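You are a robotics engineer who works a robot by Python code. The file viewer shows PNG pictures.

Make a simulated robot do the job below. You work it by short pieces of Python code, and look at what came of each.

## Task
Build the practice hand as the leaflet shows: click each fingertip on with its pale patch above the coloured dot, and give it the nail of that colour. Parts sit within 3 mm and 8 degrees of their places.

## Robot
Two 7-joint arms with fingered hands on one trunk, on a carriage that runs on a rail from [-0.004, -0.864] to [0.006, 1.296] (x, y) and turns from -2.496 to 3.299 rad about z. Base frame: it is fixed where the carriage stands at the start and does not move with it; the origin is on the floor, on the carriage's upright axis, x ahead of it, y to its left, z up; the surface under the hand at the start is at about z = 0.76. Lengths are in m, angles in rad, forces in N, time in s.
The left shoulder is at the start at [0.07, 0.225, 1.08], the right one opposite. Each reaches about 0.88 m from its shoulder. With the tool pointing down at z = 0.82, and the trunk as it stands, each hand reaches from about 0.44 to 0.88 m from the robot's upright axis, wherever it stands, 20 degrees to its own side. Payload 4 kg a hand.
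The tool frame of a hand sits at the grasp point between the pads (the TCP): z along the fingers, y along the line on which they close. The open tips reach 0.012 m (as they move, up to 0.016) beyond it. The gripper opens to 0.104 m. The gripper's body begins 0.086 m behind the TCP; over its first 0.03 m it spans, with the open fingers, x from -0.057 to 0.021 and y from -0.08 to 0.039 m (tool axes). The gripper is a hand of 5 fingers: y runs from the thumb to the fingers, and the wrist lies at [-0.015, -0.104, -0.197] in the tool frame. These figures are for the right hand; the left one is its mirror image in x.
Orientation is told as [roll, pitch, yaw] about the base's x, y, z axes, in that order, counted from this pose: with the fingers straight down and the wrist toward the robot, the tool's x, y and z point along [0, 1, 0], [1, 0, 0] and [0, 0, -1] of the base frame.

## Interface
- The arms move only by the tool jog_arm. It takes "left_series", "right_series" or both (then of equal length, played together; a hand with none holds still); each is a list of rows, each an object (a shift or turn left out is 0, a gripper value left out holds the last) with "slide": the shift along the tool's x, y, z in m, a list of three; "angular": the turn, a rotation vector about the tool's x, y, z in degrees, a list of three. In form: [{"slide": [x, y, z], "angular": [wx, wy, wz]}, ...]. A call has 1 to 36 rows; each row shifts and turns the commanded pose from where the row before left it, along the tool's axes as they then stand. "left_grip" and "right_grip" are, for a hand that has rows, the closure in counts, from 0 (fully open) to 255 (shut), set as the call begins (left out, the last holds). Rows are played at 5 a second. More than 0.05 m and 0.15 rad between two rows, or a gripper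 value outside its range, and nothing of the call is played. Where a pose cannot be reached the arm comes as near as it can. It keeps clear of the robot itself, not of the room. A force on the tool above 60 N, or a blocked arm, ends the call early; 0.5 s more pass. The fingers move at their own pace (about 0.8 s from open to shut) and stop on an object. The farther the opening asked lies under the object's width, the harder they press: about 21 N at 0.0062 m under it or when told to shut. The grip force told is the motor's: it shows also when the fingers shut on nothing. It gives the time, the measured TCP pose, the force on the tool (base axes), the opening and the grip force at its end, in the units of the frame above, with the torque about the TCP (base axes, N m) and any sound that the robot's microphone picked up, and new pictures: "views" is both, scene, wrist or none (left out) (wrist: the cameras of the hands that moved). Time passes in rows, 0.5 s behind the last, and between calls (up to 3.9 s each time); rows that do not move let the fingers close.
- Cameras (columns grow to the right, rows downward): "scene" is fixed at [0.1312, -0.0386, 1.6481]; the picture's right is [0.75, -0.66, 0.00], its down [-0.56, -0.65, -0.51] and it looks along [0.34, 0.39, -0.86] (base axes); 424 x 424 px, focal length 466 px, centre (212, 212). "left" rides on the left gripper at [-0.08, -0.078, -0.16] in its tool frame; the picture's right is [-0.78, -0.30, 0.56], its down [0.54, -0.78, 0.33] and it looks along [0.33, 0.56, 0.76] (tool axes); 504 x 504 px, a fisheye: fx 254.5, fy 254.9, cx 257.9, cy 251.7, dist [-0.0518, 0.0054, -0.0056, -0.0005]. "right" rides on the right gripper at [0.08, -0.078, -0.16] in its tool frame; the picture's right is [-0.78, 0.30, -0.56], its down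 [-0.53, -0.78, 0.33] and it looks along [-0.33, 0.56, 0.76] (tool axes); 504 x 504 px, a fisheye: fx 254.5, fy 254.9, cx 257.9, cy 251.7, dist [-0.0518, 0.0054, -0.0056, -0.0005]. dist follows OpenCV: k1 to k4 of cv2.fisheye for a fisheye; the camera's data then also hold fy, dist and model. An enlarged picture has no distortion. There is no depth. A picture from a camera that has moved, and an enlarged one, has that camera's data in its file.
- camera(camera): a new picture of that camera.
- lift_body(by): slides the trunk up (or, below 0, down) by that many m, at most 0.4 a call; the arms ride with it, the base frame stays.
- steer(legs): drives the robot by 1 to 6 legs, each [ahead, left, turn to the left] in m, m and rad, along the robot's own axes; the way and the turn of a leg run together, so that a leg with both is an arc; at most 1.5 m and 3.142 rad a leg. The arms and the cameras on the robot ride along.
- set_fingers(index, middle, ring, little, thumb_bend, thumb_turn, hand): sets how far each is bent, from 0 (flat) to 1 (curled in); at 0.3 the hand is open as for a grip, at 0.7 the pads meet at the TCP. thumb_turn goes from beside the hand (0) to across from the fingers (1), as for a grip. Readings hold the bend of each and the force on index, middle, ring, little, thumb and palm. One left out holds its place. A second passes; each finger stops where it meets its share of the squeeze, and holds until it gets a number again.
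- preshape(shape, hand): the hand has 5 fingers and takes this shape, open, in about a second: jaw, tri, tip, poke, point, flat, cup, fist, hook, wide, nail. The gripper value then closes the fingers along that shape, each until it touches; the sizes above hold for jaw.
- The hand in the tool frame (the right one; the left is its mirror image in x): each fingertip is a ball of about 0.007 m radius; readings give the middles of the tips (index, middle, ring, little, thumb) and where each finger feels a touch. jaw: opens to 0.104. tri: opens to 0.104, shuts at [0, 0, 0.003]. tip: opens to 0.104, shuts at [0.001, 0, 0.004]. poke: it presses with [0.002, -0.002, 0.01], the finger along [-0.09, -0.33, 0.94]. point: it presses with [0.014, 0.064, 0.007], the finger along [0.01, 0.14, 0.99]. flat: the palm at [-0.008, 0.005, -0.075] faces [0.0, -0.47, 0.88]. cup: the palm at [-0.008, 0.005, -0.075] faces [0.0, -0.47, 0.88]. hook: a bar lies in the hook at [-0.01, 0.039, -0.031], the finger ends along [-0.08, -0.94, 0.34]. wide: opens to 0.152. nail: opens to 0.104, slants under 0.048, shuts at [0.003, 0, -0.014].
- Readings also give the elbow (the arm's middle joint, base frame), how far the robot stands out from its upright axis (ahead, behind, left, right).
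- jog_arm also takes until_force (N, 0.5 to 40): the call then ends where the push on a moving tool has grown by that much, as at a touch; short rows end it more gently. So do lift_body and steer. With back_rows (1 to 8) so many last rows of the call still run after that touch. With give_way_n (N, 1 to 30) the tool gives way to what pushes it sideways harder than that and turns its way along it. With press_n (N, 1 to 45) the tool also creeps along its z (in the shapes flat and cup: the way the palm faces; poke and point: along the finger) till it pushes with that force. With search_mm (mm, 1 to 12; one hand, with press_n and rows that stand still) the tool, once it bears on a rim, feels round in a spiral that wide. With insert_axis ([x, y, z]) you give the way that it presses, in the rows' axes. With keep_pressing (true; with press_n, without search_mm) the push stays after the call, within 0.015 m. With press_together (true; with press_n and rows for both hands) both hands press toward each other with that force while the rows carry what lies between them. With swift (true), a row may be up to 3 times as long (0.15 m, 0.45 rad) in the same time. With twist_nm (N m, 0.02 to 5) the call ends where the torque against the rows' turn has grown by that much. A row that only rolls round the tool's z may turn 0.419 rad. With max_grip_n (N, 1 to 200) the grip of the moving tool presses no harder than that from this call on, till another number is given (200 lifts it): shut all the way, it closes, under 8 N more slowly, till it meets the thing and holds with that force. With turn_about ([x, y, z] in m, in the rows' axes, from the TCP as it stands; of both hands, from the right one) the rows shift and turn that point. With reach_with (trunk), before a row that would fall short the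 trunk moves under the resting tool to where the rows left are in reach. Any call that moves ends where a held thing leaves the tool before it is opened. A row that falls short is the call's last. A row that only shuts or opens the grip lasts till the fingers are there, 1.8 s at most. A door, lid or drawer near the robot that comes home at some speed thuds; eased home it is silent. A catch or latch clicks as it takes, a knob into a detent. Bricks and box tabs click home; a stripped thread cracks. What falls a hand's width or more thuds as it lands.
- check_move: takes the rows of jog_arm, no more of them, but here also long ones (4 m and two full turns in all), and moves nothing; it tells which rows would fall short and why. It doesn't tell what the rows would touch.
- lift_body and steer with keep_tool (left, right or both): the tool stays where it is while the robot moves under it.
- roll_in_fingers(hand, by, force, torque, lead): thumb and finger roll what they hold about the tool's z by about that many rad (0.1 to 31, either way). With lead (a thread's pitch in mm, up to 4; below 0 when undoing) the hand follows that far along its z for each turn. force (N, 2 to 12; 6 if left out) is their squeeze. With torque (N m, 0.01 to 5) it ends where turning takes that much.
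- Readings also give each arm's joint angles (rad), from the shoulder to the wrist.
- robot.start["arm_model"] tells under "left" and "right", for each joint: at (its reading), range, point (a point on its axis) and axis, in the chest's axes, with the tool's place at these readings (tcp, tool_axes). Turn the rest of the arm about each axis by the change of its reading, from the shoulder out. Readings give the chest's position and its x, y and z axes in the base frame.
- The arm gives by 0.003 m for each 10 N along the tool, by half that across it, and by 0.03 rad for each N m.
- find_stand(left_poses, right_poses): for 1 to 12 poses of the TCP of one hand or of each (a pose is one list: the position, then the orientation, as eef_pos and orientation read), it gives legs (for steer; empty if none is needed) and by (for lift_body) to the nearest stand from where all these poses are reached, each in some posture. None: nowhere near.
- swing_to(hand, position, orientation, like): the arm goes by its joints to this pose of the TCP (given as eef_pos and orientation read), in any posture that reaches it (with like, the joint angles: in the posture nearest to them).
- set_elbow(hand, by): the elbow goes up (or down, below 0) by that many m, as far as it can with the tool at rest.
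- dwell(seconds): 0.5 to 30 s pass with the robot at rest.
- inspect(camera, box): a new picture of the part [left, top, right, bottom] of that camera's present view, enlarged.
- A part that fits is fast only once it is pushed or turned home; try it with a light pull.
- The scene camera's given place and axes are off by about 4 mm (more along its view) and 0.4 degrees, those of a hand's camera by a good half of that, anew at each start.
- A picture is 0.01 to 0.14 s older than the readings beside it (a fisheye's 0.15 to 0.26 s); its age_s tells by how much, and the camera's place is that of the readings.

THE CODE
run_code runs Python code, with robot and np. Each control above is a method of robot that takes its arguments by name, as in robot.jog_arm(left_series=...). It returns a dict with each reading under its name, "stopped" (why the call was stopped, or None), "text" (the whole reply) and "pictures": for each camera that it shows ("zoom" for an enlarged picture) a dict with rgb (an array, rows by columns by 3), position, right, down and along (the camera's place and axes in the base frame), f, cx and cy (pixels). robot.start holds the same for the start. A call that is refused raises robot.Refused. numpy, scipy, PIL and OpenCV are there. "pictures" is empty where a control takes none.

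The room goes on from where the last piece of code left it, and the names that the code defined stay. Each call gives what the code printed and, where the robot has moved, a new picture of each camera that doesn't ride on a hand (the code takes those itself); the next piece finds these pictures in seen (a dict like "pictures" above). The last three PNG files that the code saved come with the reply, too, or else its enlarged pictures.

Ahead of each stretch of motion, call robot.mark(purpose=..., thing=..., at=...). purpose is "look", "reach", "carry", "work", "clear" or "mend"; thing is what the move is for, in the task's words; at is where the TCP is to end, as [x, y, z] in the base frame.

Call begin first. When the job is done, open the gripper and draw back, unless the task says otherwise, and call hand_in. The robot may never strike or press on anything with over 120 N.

Request:
begin()

```text
The code runs in /workdir/runs/start0.
time: 0.0
left_eef_pos: [0.4319, 0.4523, 1.0713]
left_orientation: [0.001, -0.001, 0.001]
left_contact_force: [0.1, -0.4, -0.3]
left_wrist_torque: [0.02, 0.01, -0.04]
left_gripper_width: 0.1038
left_gripper_force: 0.0
left_shape: jaw
left_bend: [0.3, 0.3, 0.3, 0.3, 0.3, 0.97]
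left_finger forces: [0.0, 0.0, 0.0, 0.0, 0.0, 0.0]
left_fingertips: [[-0.0058, 0.0584, 0.003], [0.0113, 0.0597, 0.004], [0.0281, 0.0598, -0.0001], [0.0427, 0.0573, -0.0195], [-0.0002, -0.0588, 0.0017]]
left_joint angles: [0.22, 1.525, 0.44, 1.965, 1.539, -1.599, 0.374]
left_elbow: [0.0889, 0.564, 1.0766]
right_eef_pos: [0.6084, 0.0411, 1.0257]
right_orientation: [-0.001, -0.001, 0.0]
right_contact_force: [0.0, -0.1, -1.0]
right_wrist_torque: [-0.01, 0.0, 0.0]
right_gripper_width: 0.1036
right_gripper_force: 0.1
right_shape: jaw
right_bend: [0.3, 0.3, 0.3, 0.3, 0.3, 0.97]
right_finger forces: [0.0, 0.1, 0.1, 0.1, 0.0, 0.1]
right_fingertips: [[0.0059, 0.0583, 0.0026], [-0.0113, 0.0592, 0.0041], [-0.0285, 0.0586, -0.0003], [-0.043, 0.0571, -0.0197], [0.0003, -0.0589, 0.0019]]
right_joint angles: [1.698, 0.173, -1.311, 1.449, -2.098, 1.651, -1.955]
right_elbow: [0.4033, -0.2623, 1.1297]
trunk travel left (down, up): [-0.575, 0.365]
robot x, y, heading: [-0.0026, -0.0055, 0.007]
stands out: [0.684, 0.228, 1.517, 1.084]
chest position: [0.0001, 0.0001, 1.0795]
chest axes: [[1.0, 0.0, 0.0], [0.0, 1.0, 0.0], [0.0, 0.0, 1.0]]
at 0 s; pictures: scene
```

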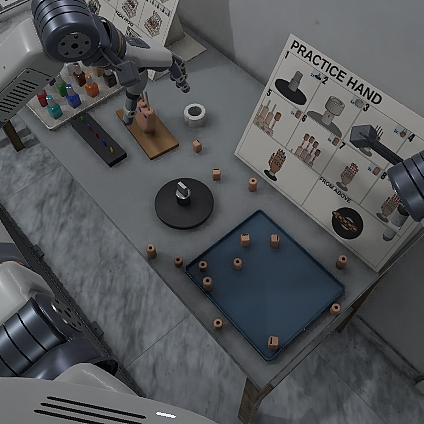

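```python
from PIL import Image
import json
def save(p,name,scale=1):
    im=Image.fromarray(p['rgb'])
    if scale!=1: im=im.resize((int(im.width*scale),int(im.height*scale)),Image.LANCZOS)
    im.save(name)
print(robot.start.keys())
print(robot.start['arm_model'])
r=robot.inspect(camera='scene',box=[230,20,424,280]); print(r['text']); save(r['pictures']['zoom'],'a.png',2)
print({k:v for k,v in r['pictures']['zoom'].items() if k!='rgb'}, r['pictures']['zoom']['rgb'].shape)
r=robot.inspect(camera='scene',box=[0,0,220,220]);  save(r['pictures']['zoom'],'b.png',2)
r=robot.inspect(camera='scene',box=[135,155,365,385]);  save(r['pictures']['zoom'],'c.png',2)
```

```text
dict_keys(['stopped', 'text', 'time', 'left_eef_pos', 'left_orientation', 'left_contact_force', 'left_wrist_torque', 'left_gripper_width', 'left_gripper_force', 'left_shape', 'left_bend', 'left_finger forces', 'left_fingertips', 'left_joint angles', 'left_elbow', 'right_eef_pos', 'right_orientation', 'right_contact_force', 'right_wrist_torque', 'right_gripper_width', 'right_gripper_force', 'right_shape', 'right_bend', 'right_finger forces', 'right_fingertips', 'right_joint angles', 'right_elbow', 'trunk travel left (down, up)', 'robot x, y, heading', 'stands out', 'chest position', 'chest axes', 'pictures', 'arm_model'])
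{'left': {'at': [0.22009, 1.52559, 0.44, 1.96507, 1.53868, -1.59942, 0.37437], 'range': [[-1.15192, 2.96706], [-0.40143, 2.56563], [-2.56563, 2.56563], [0.03491, 2.51327], [-2.86234, 2.86234], [-2.00713, 2.00713], [-3.00197, 3.00197]], 'point': [[0.07, 0.155, 0.0], [0.07, 0.225, 0.0], [0.071, 0.3269, -0.0045], [0.0891, 0.565, -0.0027], [0.1697, 0.5462, 0.0608], [0.3276, 0.4665, 0.1876], [0.3607, 0.4665, 0.1437]], 'axis': [[0.0, -1.0, 0.0], [0.9759, 0.0, 0.2183], [-0.0099, -0.999, 0.0441], [0.613, -0.0408, -0.789], [-0.7256, 0.3659, -0.5827], [-0.2926, -0.9306, -0.22], [-0.6017, 0.0004, 0.7987]], 'slides': [False, False, False, False, False, False, False], 'tcp': [0.432, 0.4515, -0.0096], 'tool_axes': [[0.0007, 1.0, -0.0001], [1.0, -0.0007, -0.0001], [-0.0001, -0.0001, -1.0]]}, 'right': {'at': [1.6989, 0.17226, -1.31127, 1.44862, -2.09754, 1.65143, -1.95459], 'range': [[-1.15192, 2.96706], [-0.40143, 2.56563], [-2.56563, 2.56563], [0.03491, 2.51327], [-2.86234, 2.86234], [-2.00713, 2.00713], [-3.00197, 3.00197]], 'point': [[0.07, -0.155, 0.0], [0.07, -0.225, 0.0], [0.1697, -0.2425, 0.0128], [0.4048, -0.2642, 0.0483], [0.4495, -0.1753, 0.0797], [0.5038, 0.0258, 0.1426], [0.5369, 0.0258, 0.0987]], 'axis': [[0.0, -1.0, 0.0], [0.1277, 0.0, -0.9918], [0.9771, -0.1714, 0.1258], [-0.1671, -0.2528, 0.953], [0.2496, 0.9243, 0.2889], [-0.7406, 0.3744, -0.558], [0.6018, 0.0, -0.7987]], 'slides': [False, False, False, False, False, False, False], 'tcp': [0.6082, 0.0408, -0.0547], 'tool_axes': [[0.0, 1.0, 0.0], [1.0, 0.0, -0.0001], [-0.0001, 0.0, -1.0]]}}
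1.63 times; it has an f, cx and cy of its own
{'position': array([ 0.1312, -0.0386,  1.6481]), 'right': array([ 0.7525, -0.6586,  0.    ]), 'down': array([-0.5648, -0.6453, -0.5144]), 'along': array([ 0.3388,  0.387 , -0.8576]), 'f': 759.8, 'cx': 78.3, 'cy': 313.1, 'age_s': 0.083} (424, 424, 3)
at 0 s; pictures: a.png, b.png, c.png
```

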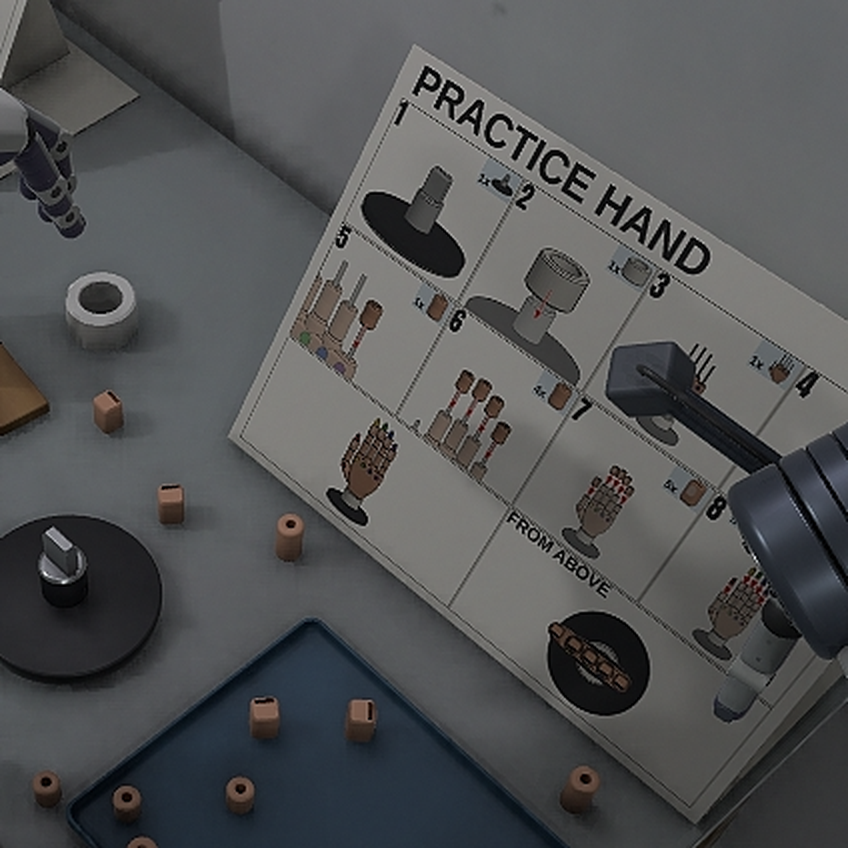

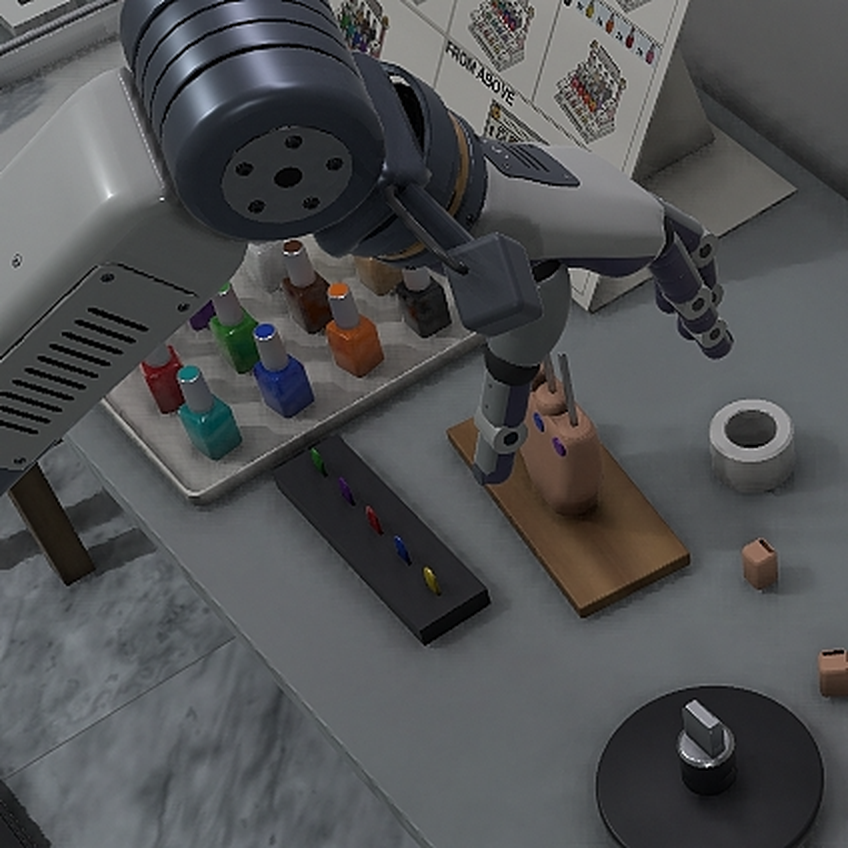

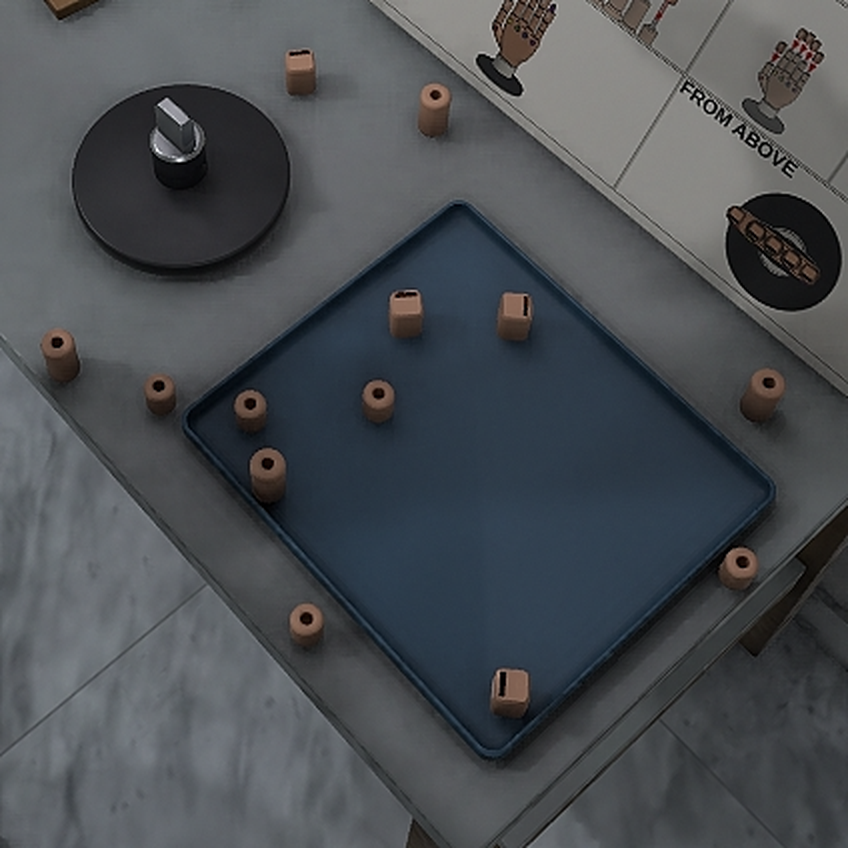

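```python
def zoom(cam,box):
    return robot.inspect(camera=cam,box=[int(b) for b in box])['pictures']['zoom']
def sheet(ims,name,cols=2,scale=1):
    ims=[Image.fromarray(i) if isinstance(i,np.ndarray) else i for i in ims]
    ims=[i.resize((int(i.width*scale),int(i.height*scale)),Image.LANCZOS) for i in ims]
    w=max(i.width for i in ims);h=max(i.height for i in ims)
    rows=(len(ims)+cols-1)//cols
    S=Image.new('RGB',(w*cols,h*rows))
    for k,i in enumerate(ims): S.paste(i,((k%cols)*w,(k//cols)*h))
    S.save(name)
def br(a,g=1.6): return np.clip(a.astype(float)*g,0,255).astype(np.uint8)
ims=[br(zoom('scene',b)['rgb']) for b in ([265,50,335,120],[300,75,370,145],[245,85,315,155],[275,115,345,185])]
sheet(ims,'a.png',2,1.4)
ims=[br(zoom('scene',b)['rgb']) for b in ([340,105,410,175],[320,140,390,210],[240,130,310,200],[312,185,382,255])]
sheet(ims,'b.png',2,1.4)
L=robot.camera(camera='left')['pictures']['left'];R=robot.camera(camera='right')['pictures']['right']
sheet([L['rgb'],R['rgb']],'c.png',2,1.6)
print({k:v for k,v in L.items() if k!='rgb'})
```

```text
{'position': array([0.3536, 0.3726, 1.2308]), 'right': array([-0.2965, -0.7765, -0.5559]), 'down': array([-0.7767,  0.5348, -0.3327]), 'along': array([ 0.5556,  0.3331, -0.7618]), 'f': 254.5, 'cx': 257.9, 'cy': 251.7, 'fy': 254.9, 'dist': array([-0.0518,  0.0054, -0.0056, -0.0005]), 'model': 'fisheye', 'age_s': 0.163}
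at 0 s; pictures: a.png, b.png, c.png
```

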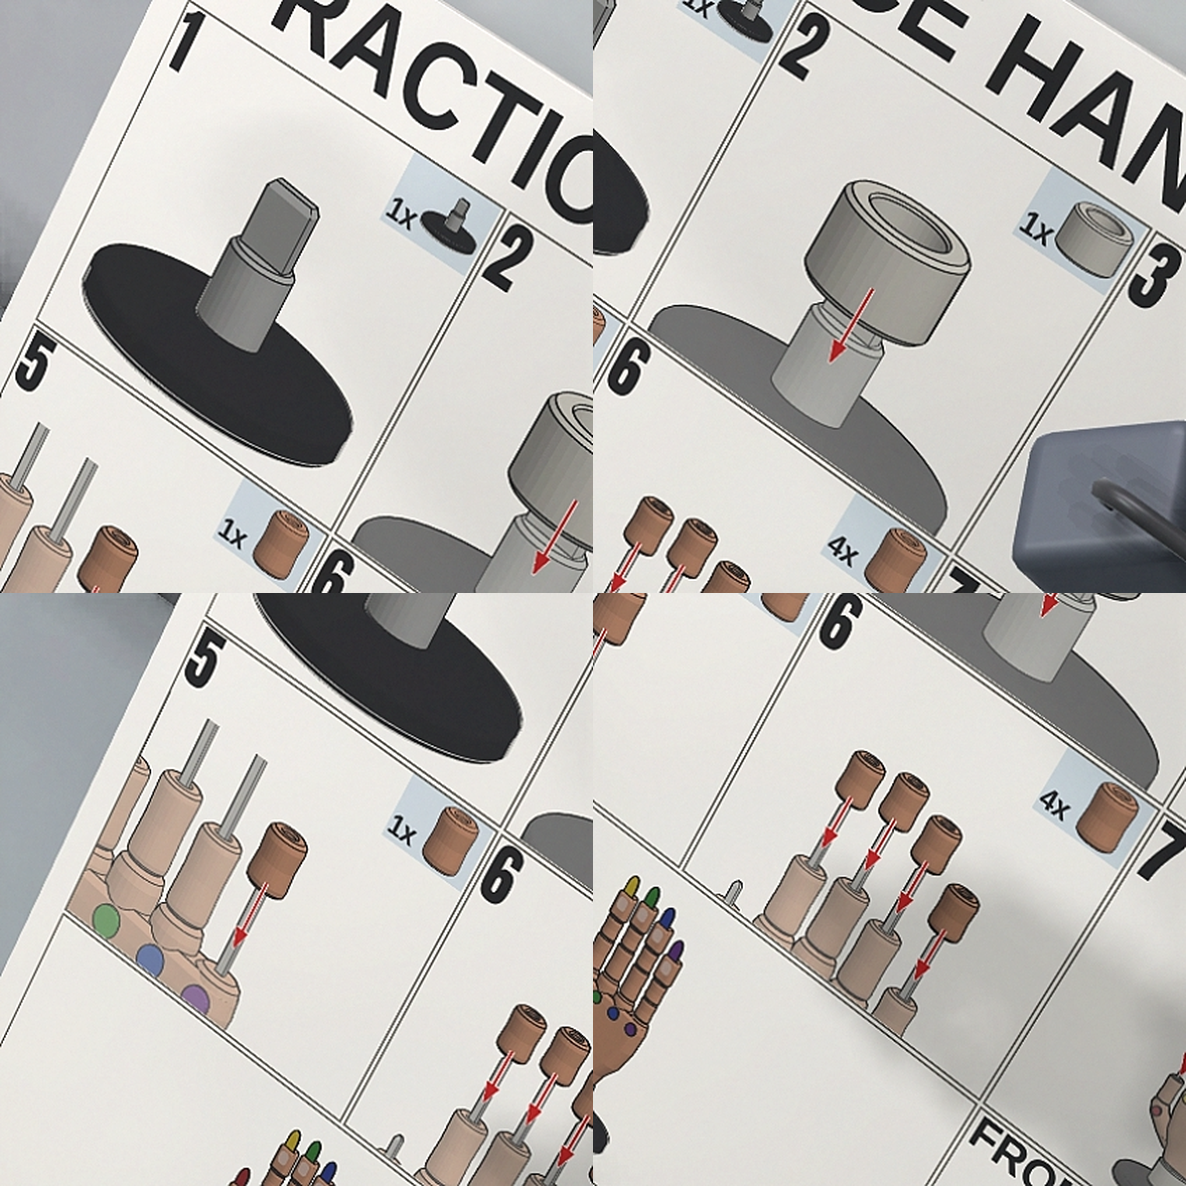

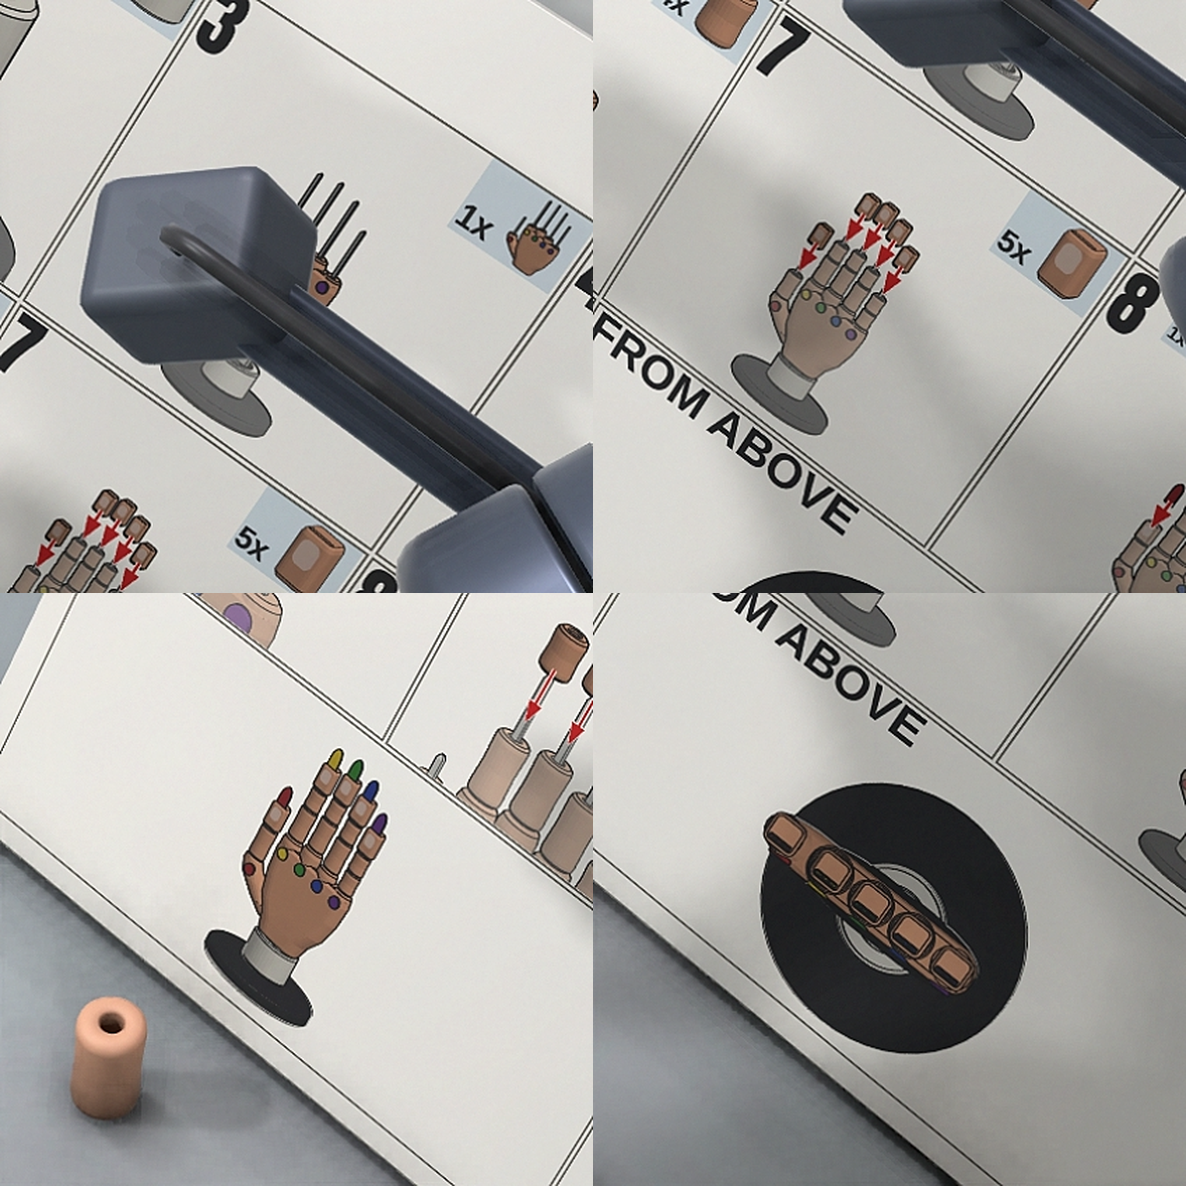

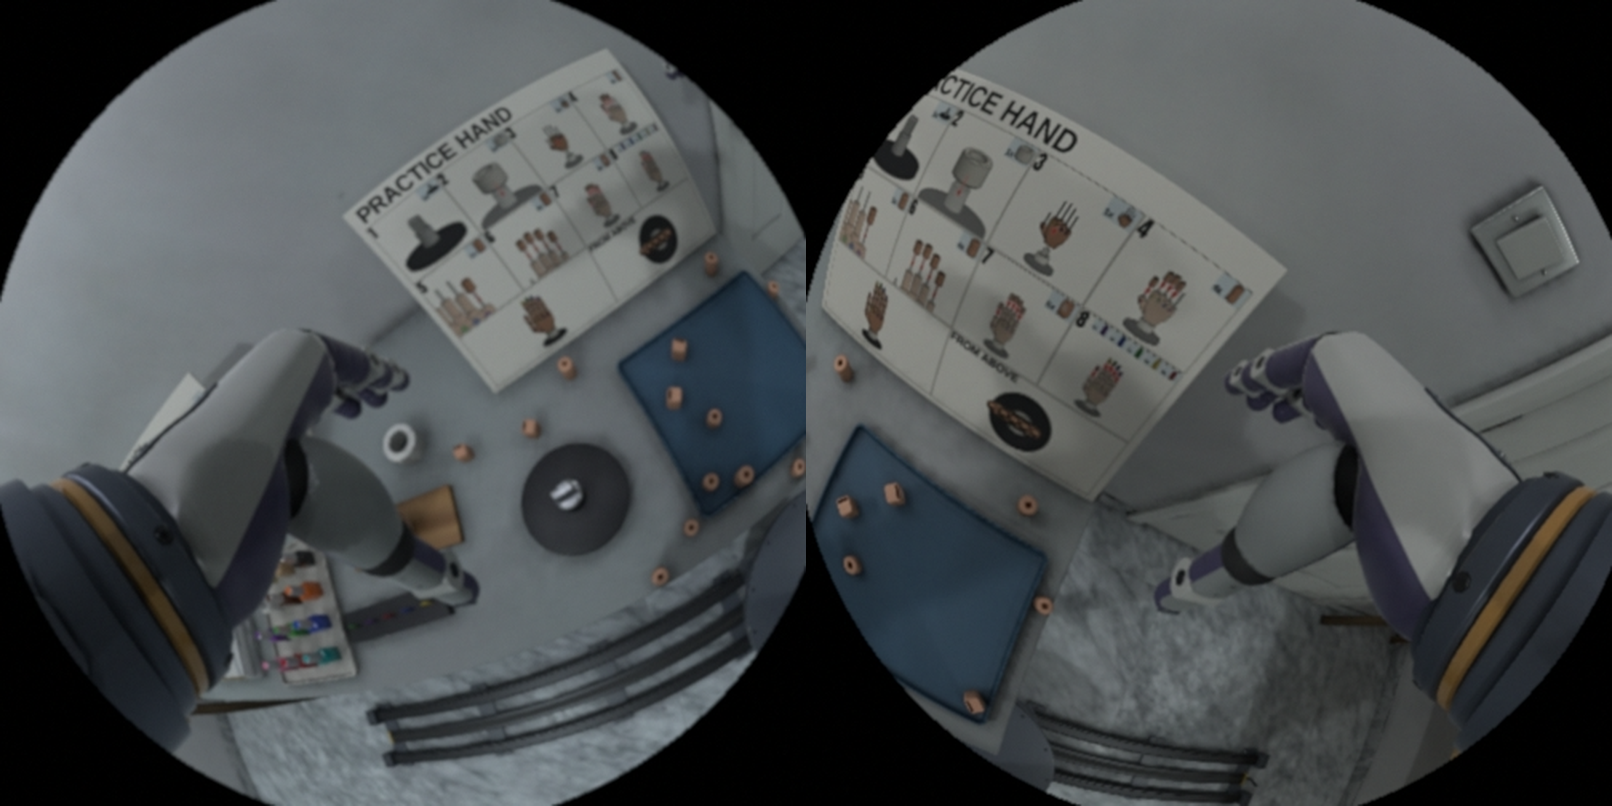

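```python
ims=[br(zoom('right',b)['rgb'],2) for b in ([120,100,210,190],[185,135,285,235],[85,155,175,245],[150,190,240,280])]
sheet(ims,'a.png',2,1.4)
print(ims[0].shape)
ims=[br(zoom('scene',b)['rgb'],1.7) for b in ([365,165,424,224],[255,142,295,182],[330,205,365,240],[372,190,412,230])]
sheet(ims,'b.png',2,1.4)
```

```text
(504, 504, 3)
at 0 s; pictures: a.png, b.png
```

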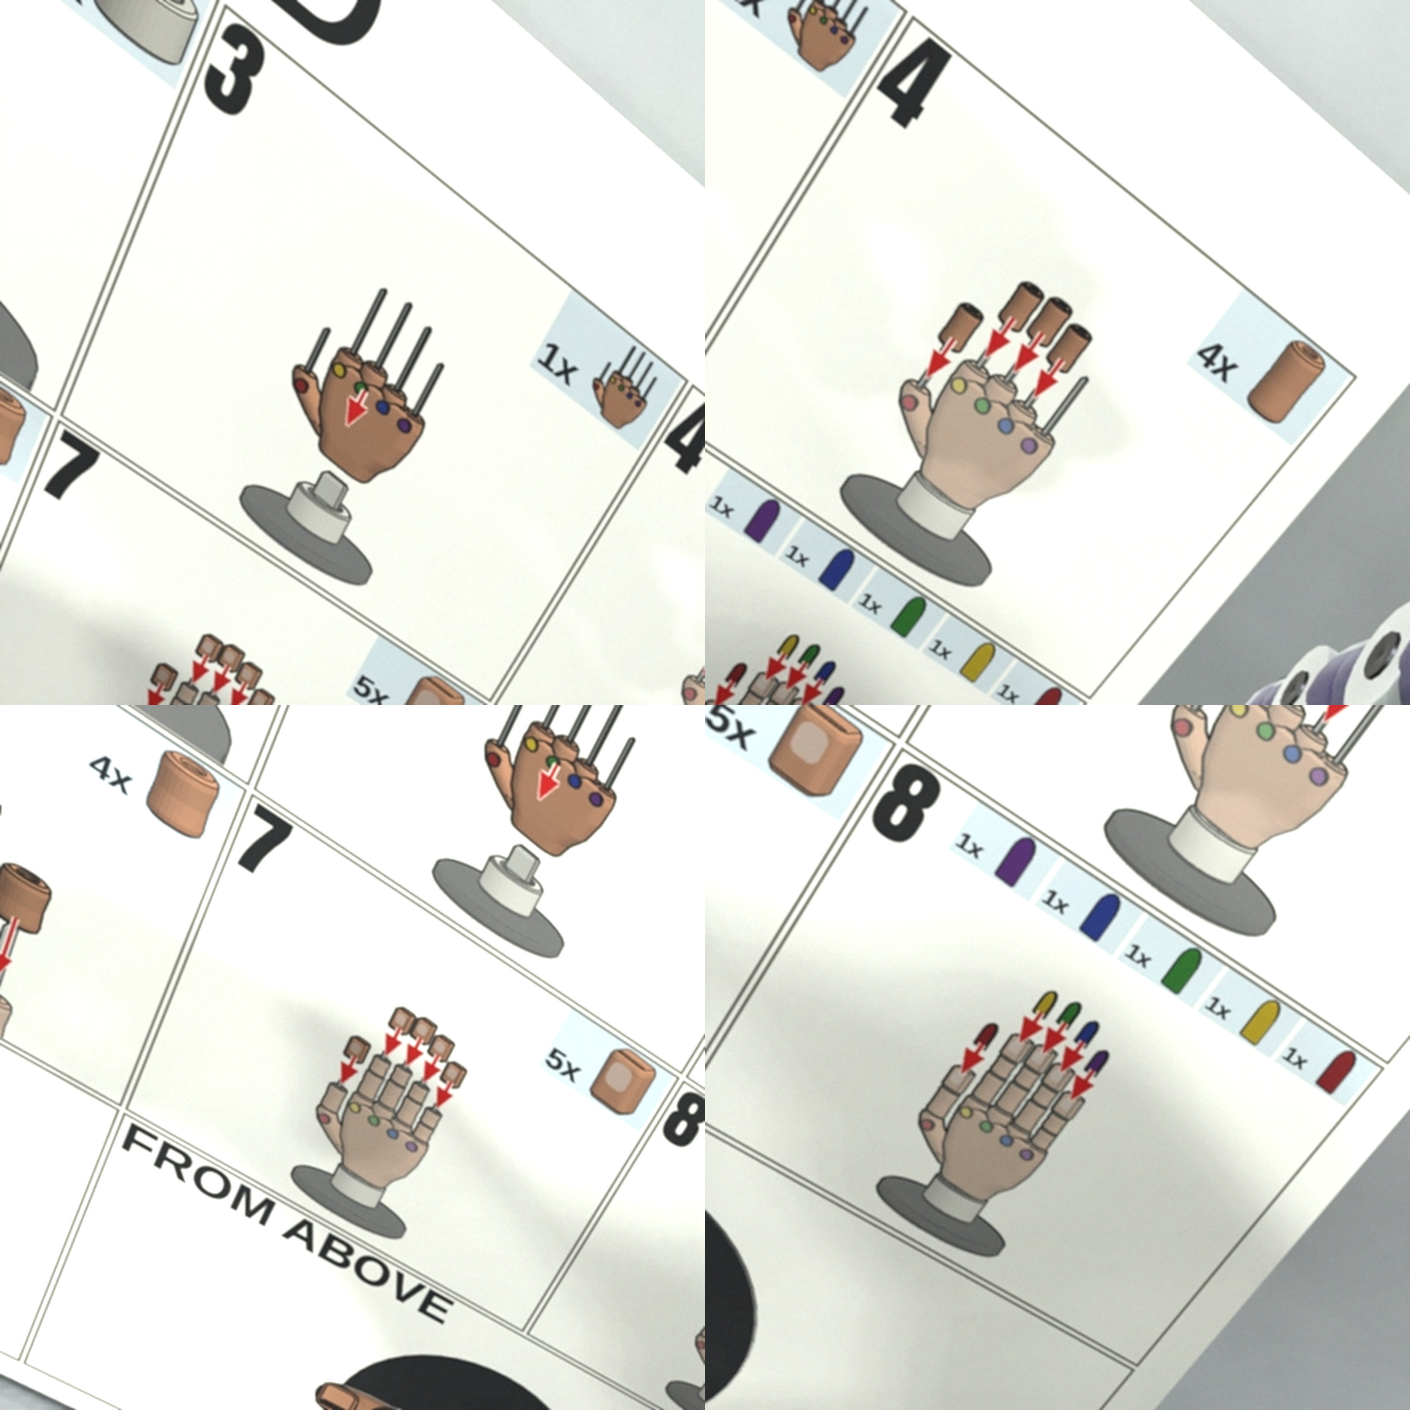

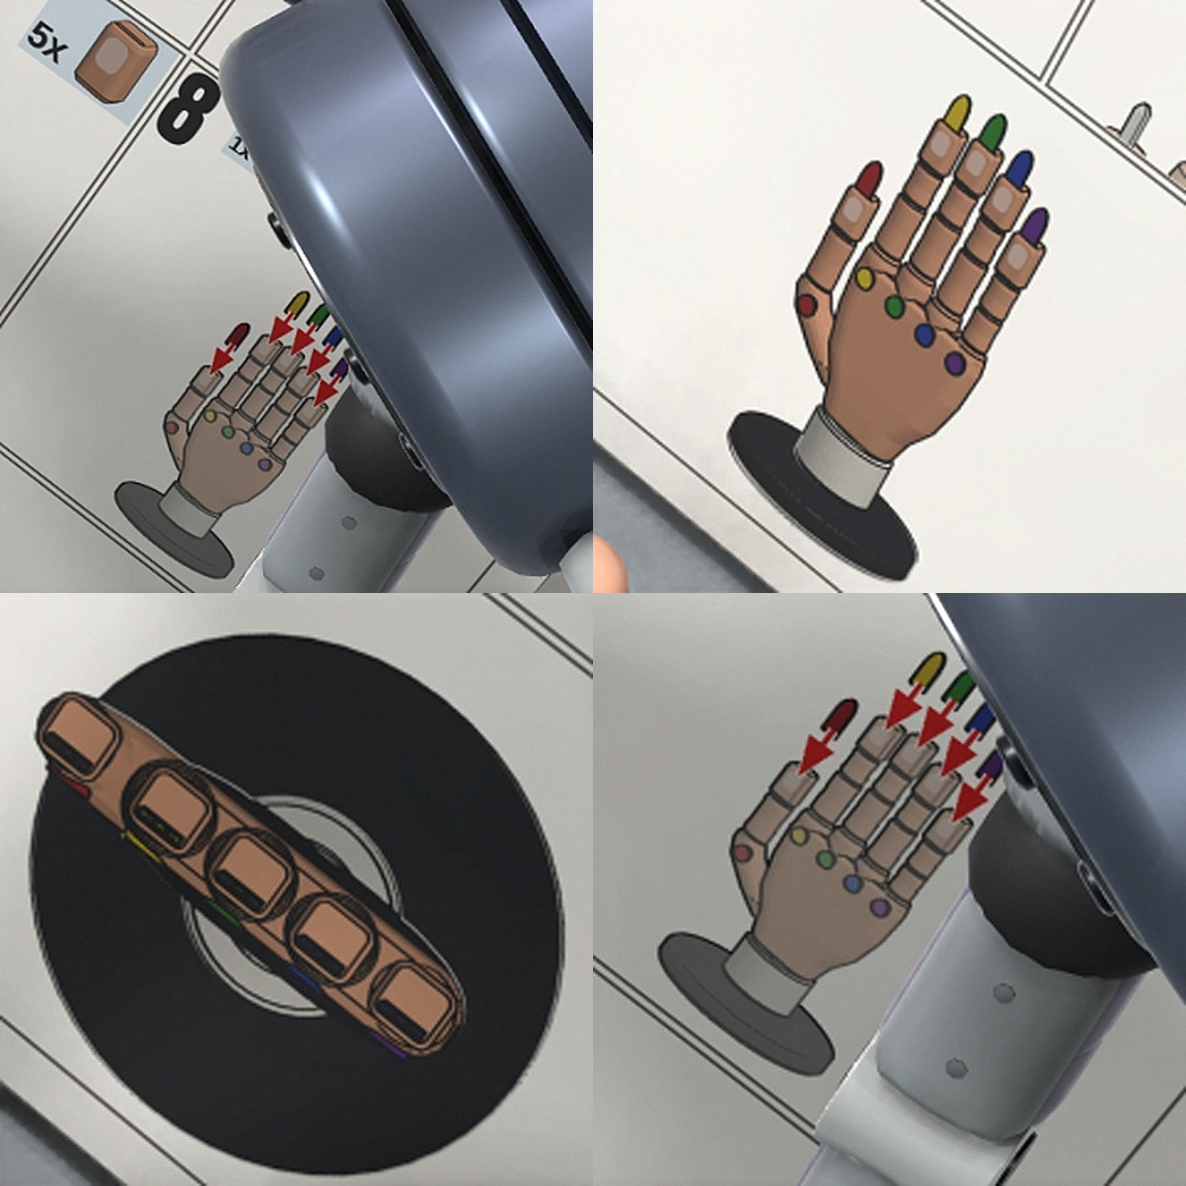

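```python
from PIL import ImageDraw
from scipy.spatial.transform import Rotation as Rot
def zc(cam,u,v,s=70):
    n=424 if cam=='scene' else 504
    l=int(round(min(max(u-s/2,0),n-s)));t=int(round(min(max(v-s/2,0),n-s)))
    return zoom(cam,[l,t,l+s,t+s])
def grid(p,scale=2,g=1.6,step=50):
    im=Image.fromarray(br(p['rgb'],g)).resize((int(p['rgb'].shape[1]*scale),int(p['rgb'].shape[0]*scale)),Image.BICUBIC)
    d=ImageDraw.Draw(im)
    for k in range(0,p['rgb'].shape[0],step):
        d.line([(k*scale,0),(k*scale,8)],fill='yellow');d.text((k*scale+2,8),str(k),fill='yellow')
        d.line([(0,k*scale),(8,k*scale)],fill='yellow');d.text((10,k*scale),str(k),fill='yellow')
    return im
Z={}
Z['base']=zc('scene',184,203,70);Z['palm']=zc('scene',146,125,70);Z['nails']=zc('scene',98,138,70);Z['cuff']=zc('scene',200,130,70)
sheet([grid(Z[k],1.6) for k in ['base','palm','nails','cuff']],'a.png')
Z['p1']=zc('scene',235,180,70);Z['p2']=zc('scene',255,250,70);Z['p3']=zc('scene',180,268,70);Z['p4']=zc('scene',245,332,70);Z['p5']=zc('scene',340,285,70)
sheet([grid(Z[k],1.6) for k in ['p1','p2','p3','p4']],'b.png')
sheet([grid(Z[k],1.6) for k in ['p5']],'c.png',1)
for k in Z: print(k,Z[k]['f'],Z[k]['cx'],Z[k]['cy'])
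```

```text
base 2822.3 381.6 266.5
palm 2822.3 611.8 739.0
nails 2822.3 902.5 660.2
cuff 2822.3 284.7 708.7
p1 2822.3 72.7 405.8
p2 2822.3 -48.5 -18.2
p3 2822.3 405.8 -127.2
p4 2822.3 12.1 -514.9
p5 2822.3 -563.3 -230.2
at 0 s; pictures: a.png, b.png, c.png
```

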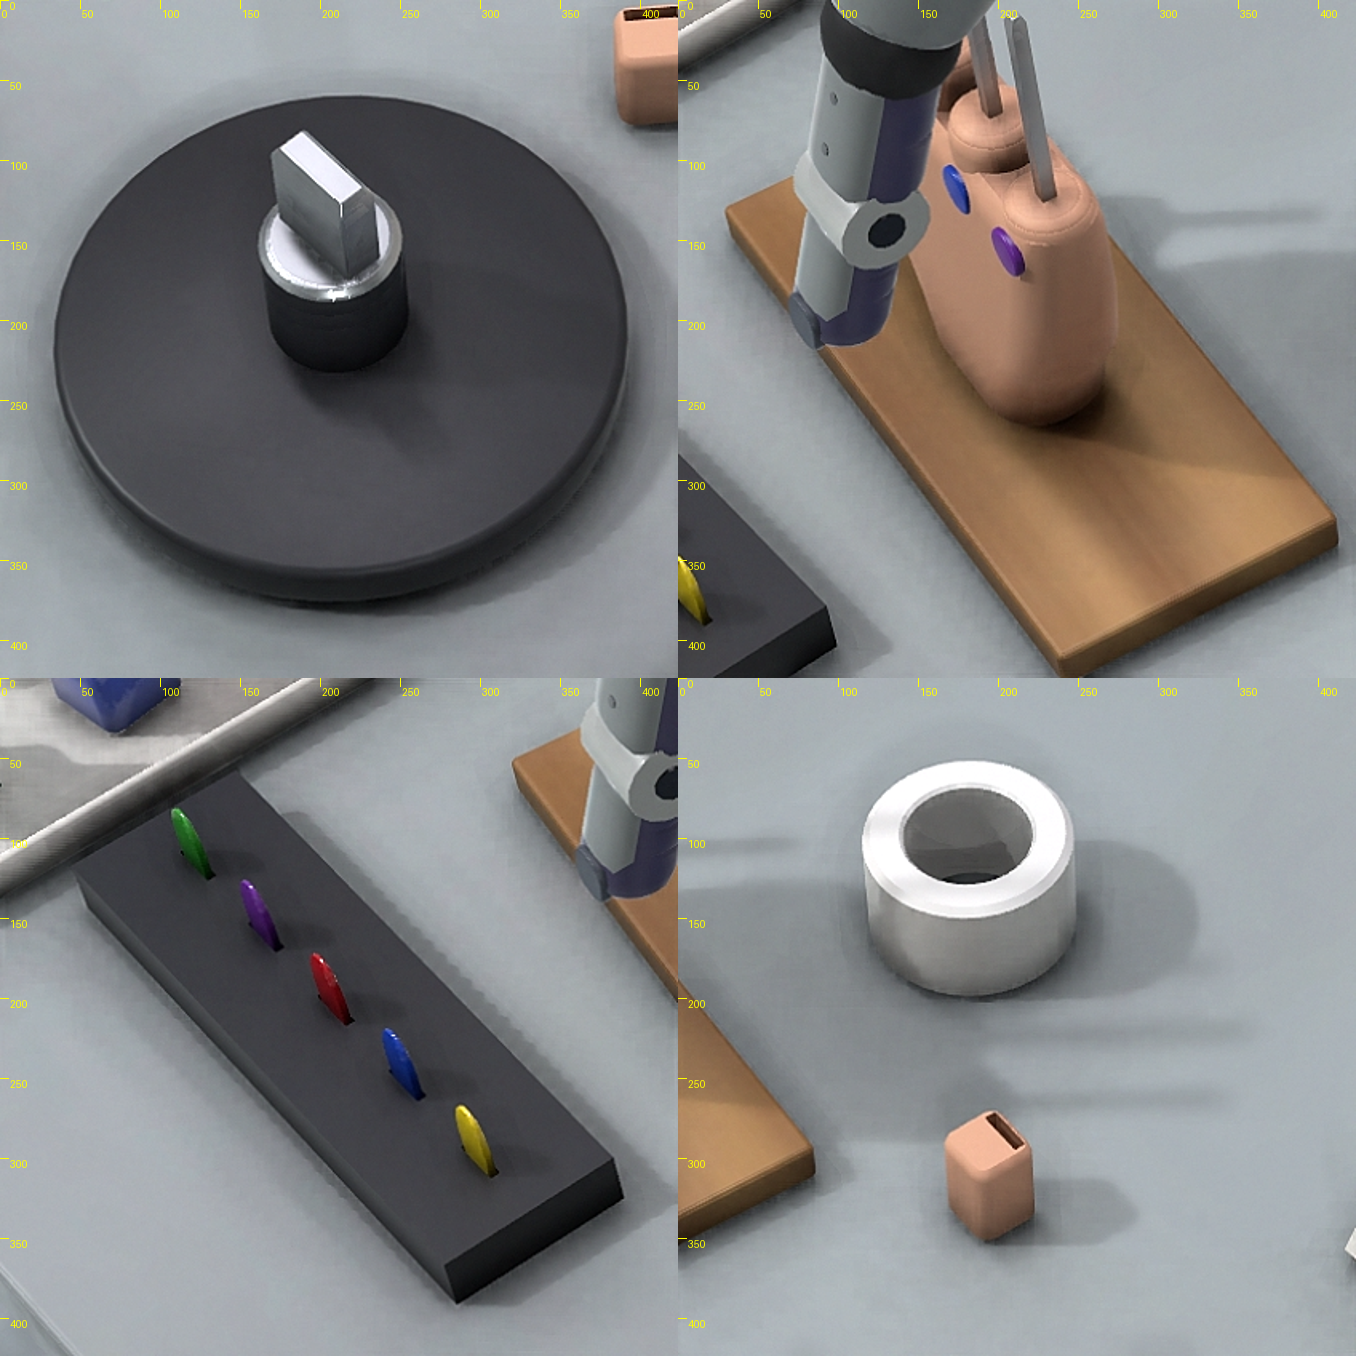

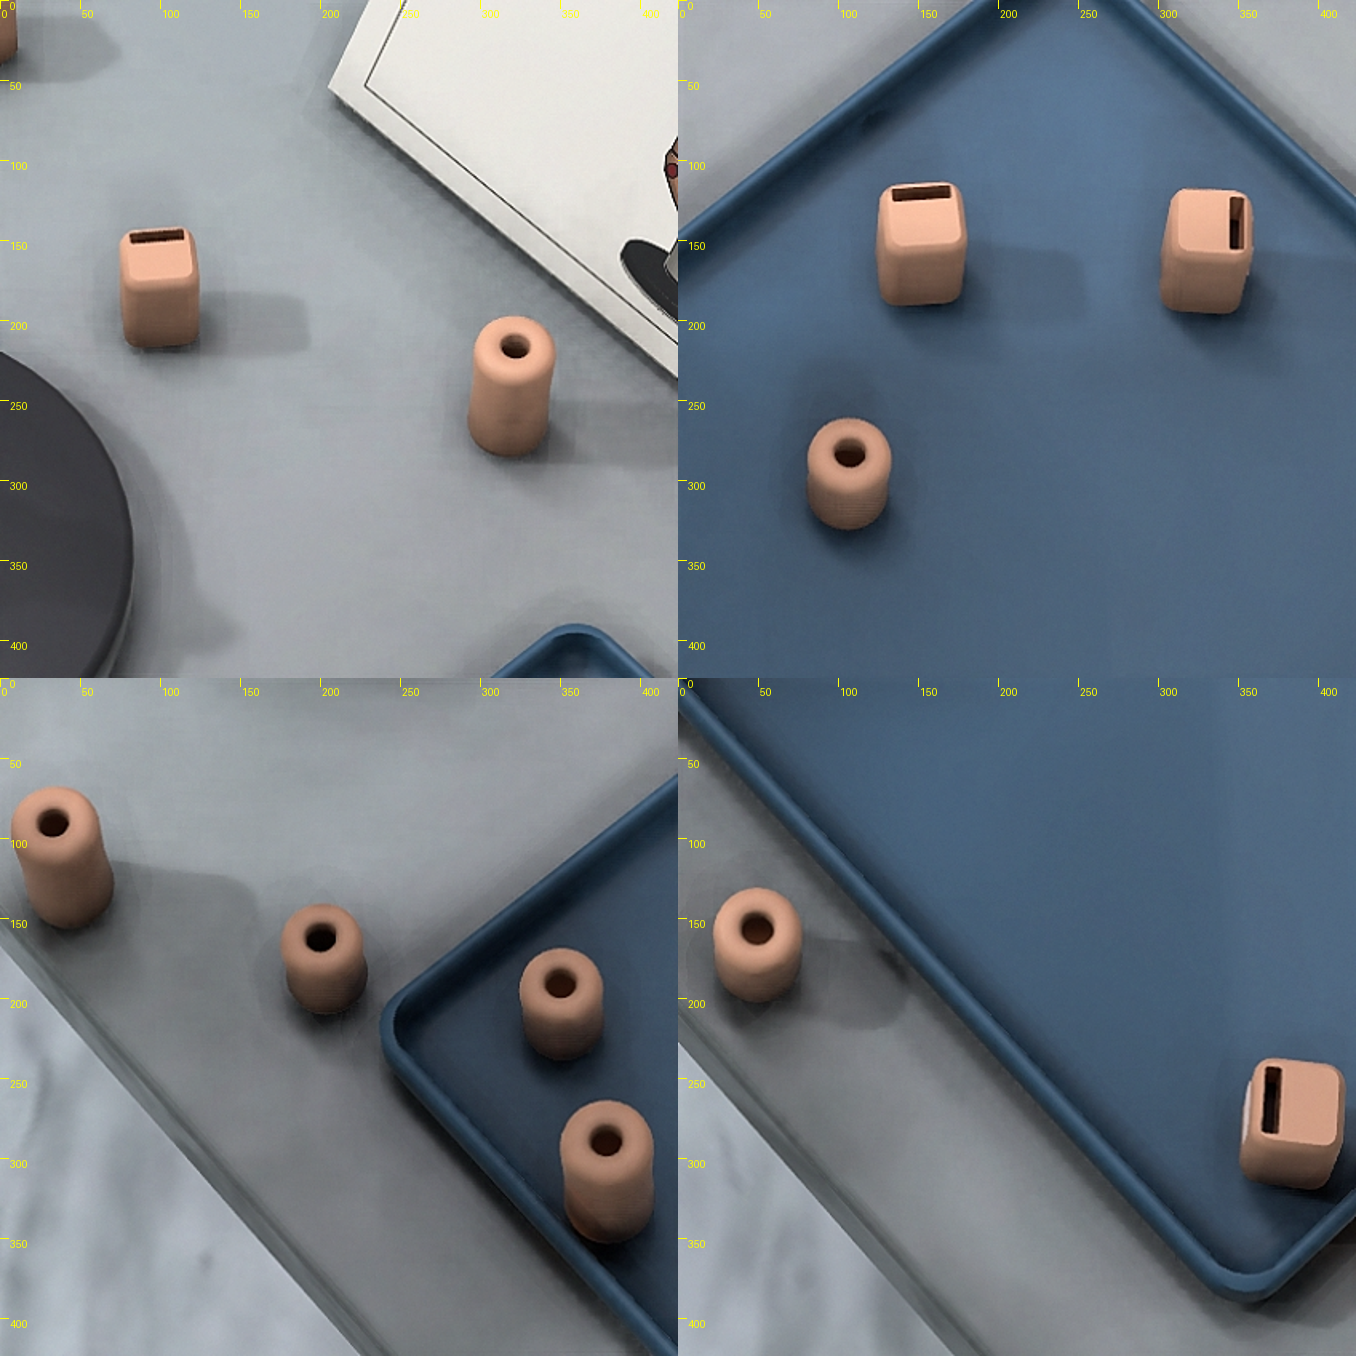

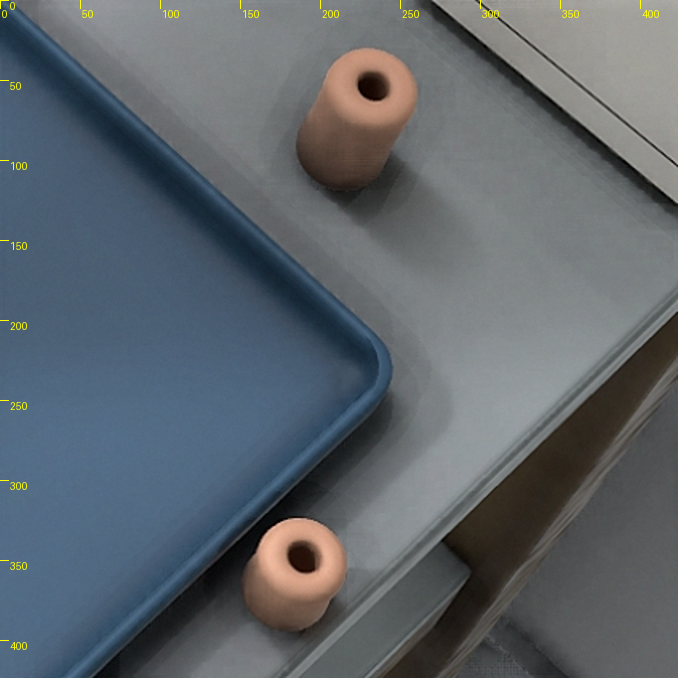

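```python
import cv2
def ray(p,u,v):
    if p.get('model')=='fisheye':
        K=np.array([[p['f'],0,p['cx']],[0,p['fy'],p['cy']],[0,0,1.]])
        x,y=cv2.fisheye.undistortPoints(np.array([[[u,v]]],float),K,np.array(p['dist'],float)).ravel()
    else:
        x=(u-p['cx'])/p['f'];y=(v-p['cy'])/p['f']
    d=p['right']*x+p['down']*y+p['along']
    return np.array(p['position']),d/np.linalg.norm(d)
def onz(p,u,v,z):
    o,d=ray(p,u,v);return o+d*(z-o[2])/d[2]
def proj(p,X):
    X=np.atleast_2d(X)-p['position']
    c=np.stack([X@p['right'],X@p['down'],X@p['along']],1)
    if p.get('model')=='fisheye':
        r=np.hypot(c[:,0],c[:,1]);th=np.arctan2(r,c[:,2]);k=p['dist']
        td=th*(1+k[0]*th**2+k[1]*th**4+k[2]*th**6+k[3]*th**8)
        out=np.stack([p['f']*td*c[:,0]/r+p['cx'],p['fy']*td*c[:,1]/r+p['cy']],1)
    else:
        out=np.stack([p['f']*c[:,0]/c[:,2]+p['cx'],p['f']*c[:,1]/c[:,2]+p['cy']],1)
    return out.squeeze()
def tri(rays):
    A=np.zeros((3,3));b=np.zeros(3)
    for o,d in rays:
        M=np.eye(3)-np.outer(d,d);A+=M;b+=M@o
    X=np.linalg.solve(A,b)
    return X,[float(np.linalg.norm(np.cross(X-o,d))) for o,d in rays]
np.set_printoptions(precision=4,suppress=True,linewidth=160)
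def sp(k,x,y,ox=0,oy=0,s=1.6): return (Z[k],(x-ox)/s,(y-oy)/s)
F={ 'L1':(sp('p1',515,346),.795),'L2':(sp('p5',373,86),.795),'L3':(sp('p3',53,823,0,678),.795),'L4':(sp('p3',606,1141,0,678),.797),
 'S1':(sp('p3',321,937,0,678),.783),'S2':(sp('p3',561,983,0,678),.785),'S3':(sp('p2',850,452,678,0),.785),'S4':(sp('p4',757,929,678,678),.783),'S5':(sp('p5',303,556),.783),
 'T1':(sp('cuff',988,1141,678,678),.785),'T2':(sp('p1',158,253),.785),'T3':(sp('p2',921,209,678,0),.787),'T4':(sp('p2',1211,221,678,0),.787),'T5':(sp('p4',1298,1101,678,678),.787),
 'cuff':(sp('cuff',968,836,678,678),.79),'tongue':(sp('base',321,167),.83),'basec':(sp('base',340,330),.772),'pinL':(sp('palm',1018,20,678,0),.92),
 'nG':(sp('nails',177,811,0,678),.80),'nY':(sp('nails',461,1107,0,678),.80)}
P0={}
for k,(a,z) in F.items():
    P0[k]=onz(*a,z);print(k,P0[k],proj(L,P0[k]),proj(R,P0[k]))
def za(cam,X,s=84,ref=None):
    if ref is None: ref=robot.camera(camera=cam)['pictures'][cam]
    u,v=proj(ref,X);return zc(cam,u,v,s)
ZL={k:za('left',P0[k],84,L) for k in ['tongue','cuff','T2','T3','S2','L3']}
sheet([grid(ZL[k],1.3,2) for k in ZL],'a.png',3)
print({k:v for k,v in ZL['cuff'].items() if k!='rgb'})
```

```text
L1 [0.5905 0.3472 0.795 ] [358.1024 224.1471] [ 23.1234 228.1512]
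L2 [0.5949 0.0892 0.795 ] [447.5715 157.3751] [143.388  316.2554]
L3 [0.3174 0.3647 0.795 ] [420.1548 357.5926] [-32.0216 354.0068]
L4 [0.3575 0.2331 0.797 ] [471.7096 292.7197] [ 15.9064 391.356 ]
S1 [0.3462 0.3119 0.783 ] [438.9137 326.0036] [-13.2223 363.3145]
S2 [0.3768 0.2699 0.785 ] [450.2576 296.9826] [  4.3294 366.487 ]
S3 [0.4341 0.228  0.785 ] [451.5189 256.5783] [ 30.586 354.778]
S4 [0.3204 0.1598 0.783 ] [504.7243 287.2386] [ 50.6597 433.7199]
S5 [0.512  0.0326 0.783 ] [486.4587 175.1149] [153.8114 379.4014]
T1 [0.5715 0.5184 0.785 ] [292.4886 279.927 ] [-19.3851 192.2923]
T2 [0.5512 0.4262 0.785 ] [335.3327 264.0775] [ -8.3269 224.7032]
T3 [0.484  0.2594 0.787 ] [424.7048 243.7278] [ 26.5955 315.9296]
T4 [0.5289 0.2162 0.787 ] [427.7559 212.8714] [ 57.5833 308.1662]
T5 [0.3749 0.0658 0.787 ] [517.6577 233.7718] [108.9136 440.3091]
cuff [0.6293 0.5944 0.79  ] [253.8826 274.7759] [-13.9538 154.9559]
tongue [0.4503 0.4221 0.83  ] [355.5048 304.8827] [-38.9139 264.4851]
basec [0.4476 0.417  0.772 ] [365.0434 309.2458] [-27.296 277.564]
pinL [0.5104 0.6103 0.92  ] [222.3451 318.104 ] [-48.4588 160.766 ]
nG [0.4053 0.7546 0.8   ] [224.715  392.7157] [-59.0007 203.2581]
nY [0.4046 0.6303 0.8   ] [270.5033 377.3457] [-59.0672 228.9362]
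{'position': array([0.3536, 0.3726, 1.2308]), 'right': array([-0.2965, -0.7765, -0.5559]), 'down': array([-0.7767,  0.5348, -0.3327]), 'along': array([ 0.5556,  0.3331, -0.7618]), 'f': 1472.6, 'cx': 275.7, 'cy': 110.7, 'age_s': 0.163}
at 0 s; pictures: a.png
```

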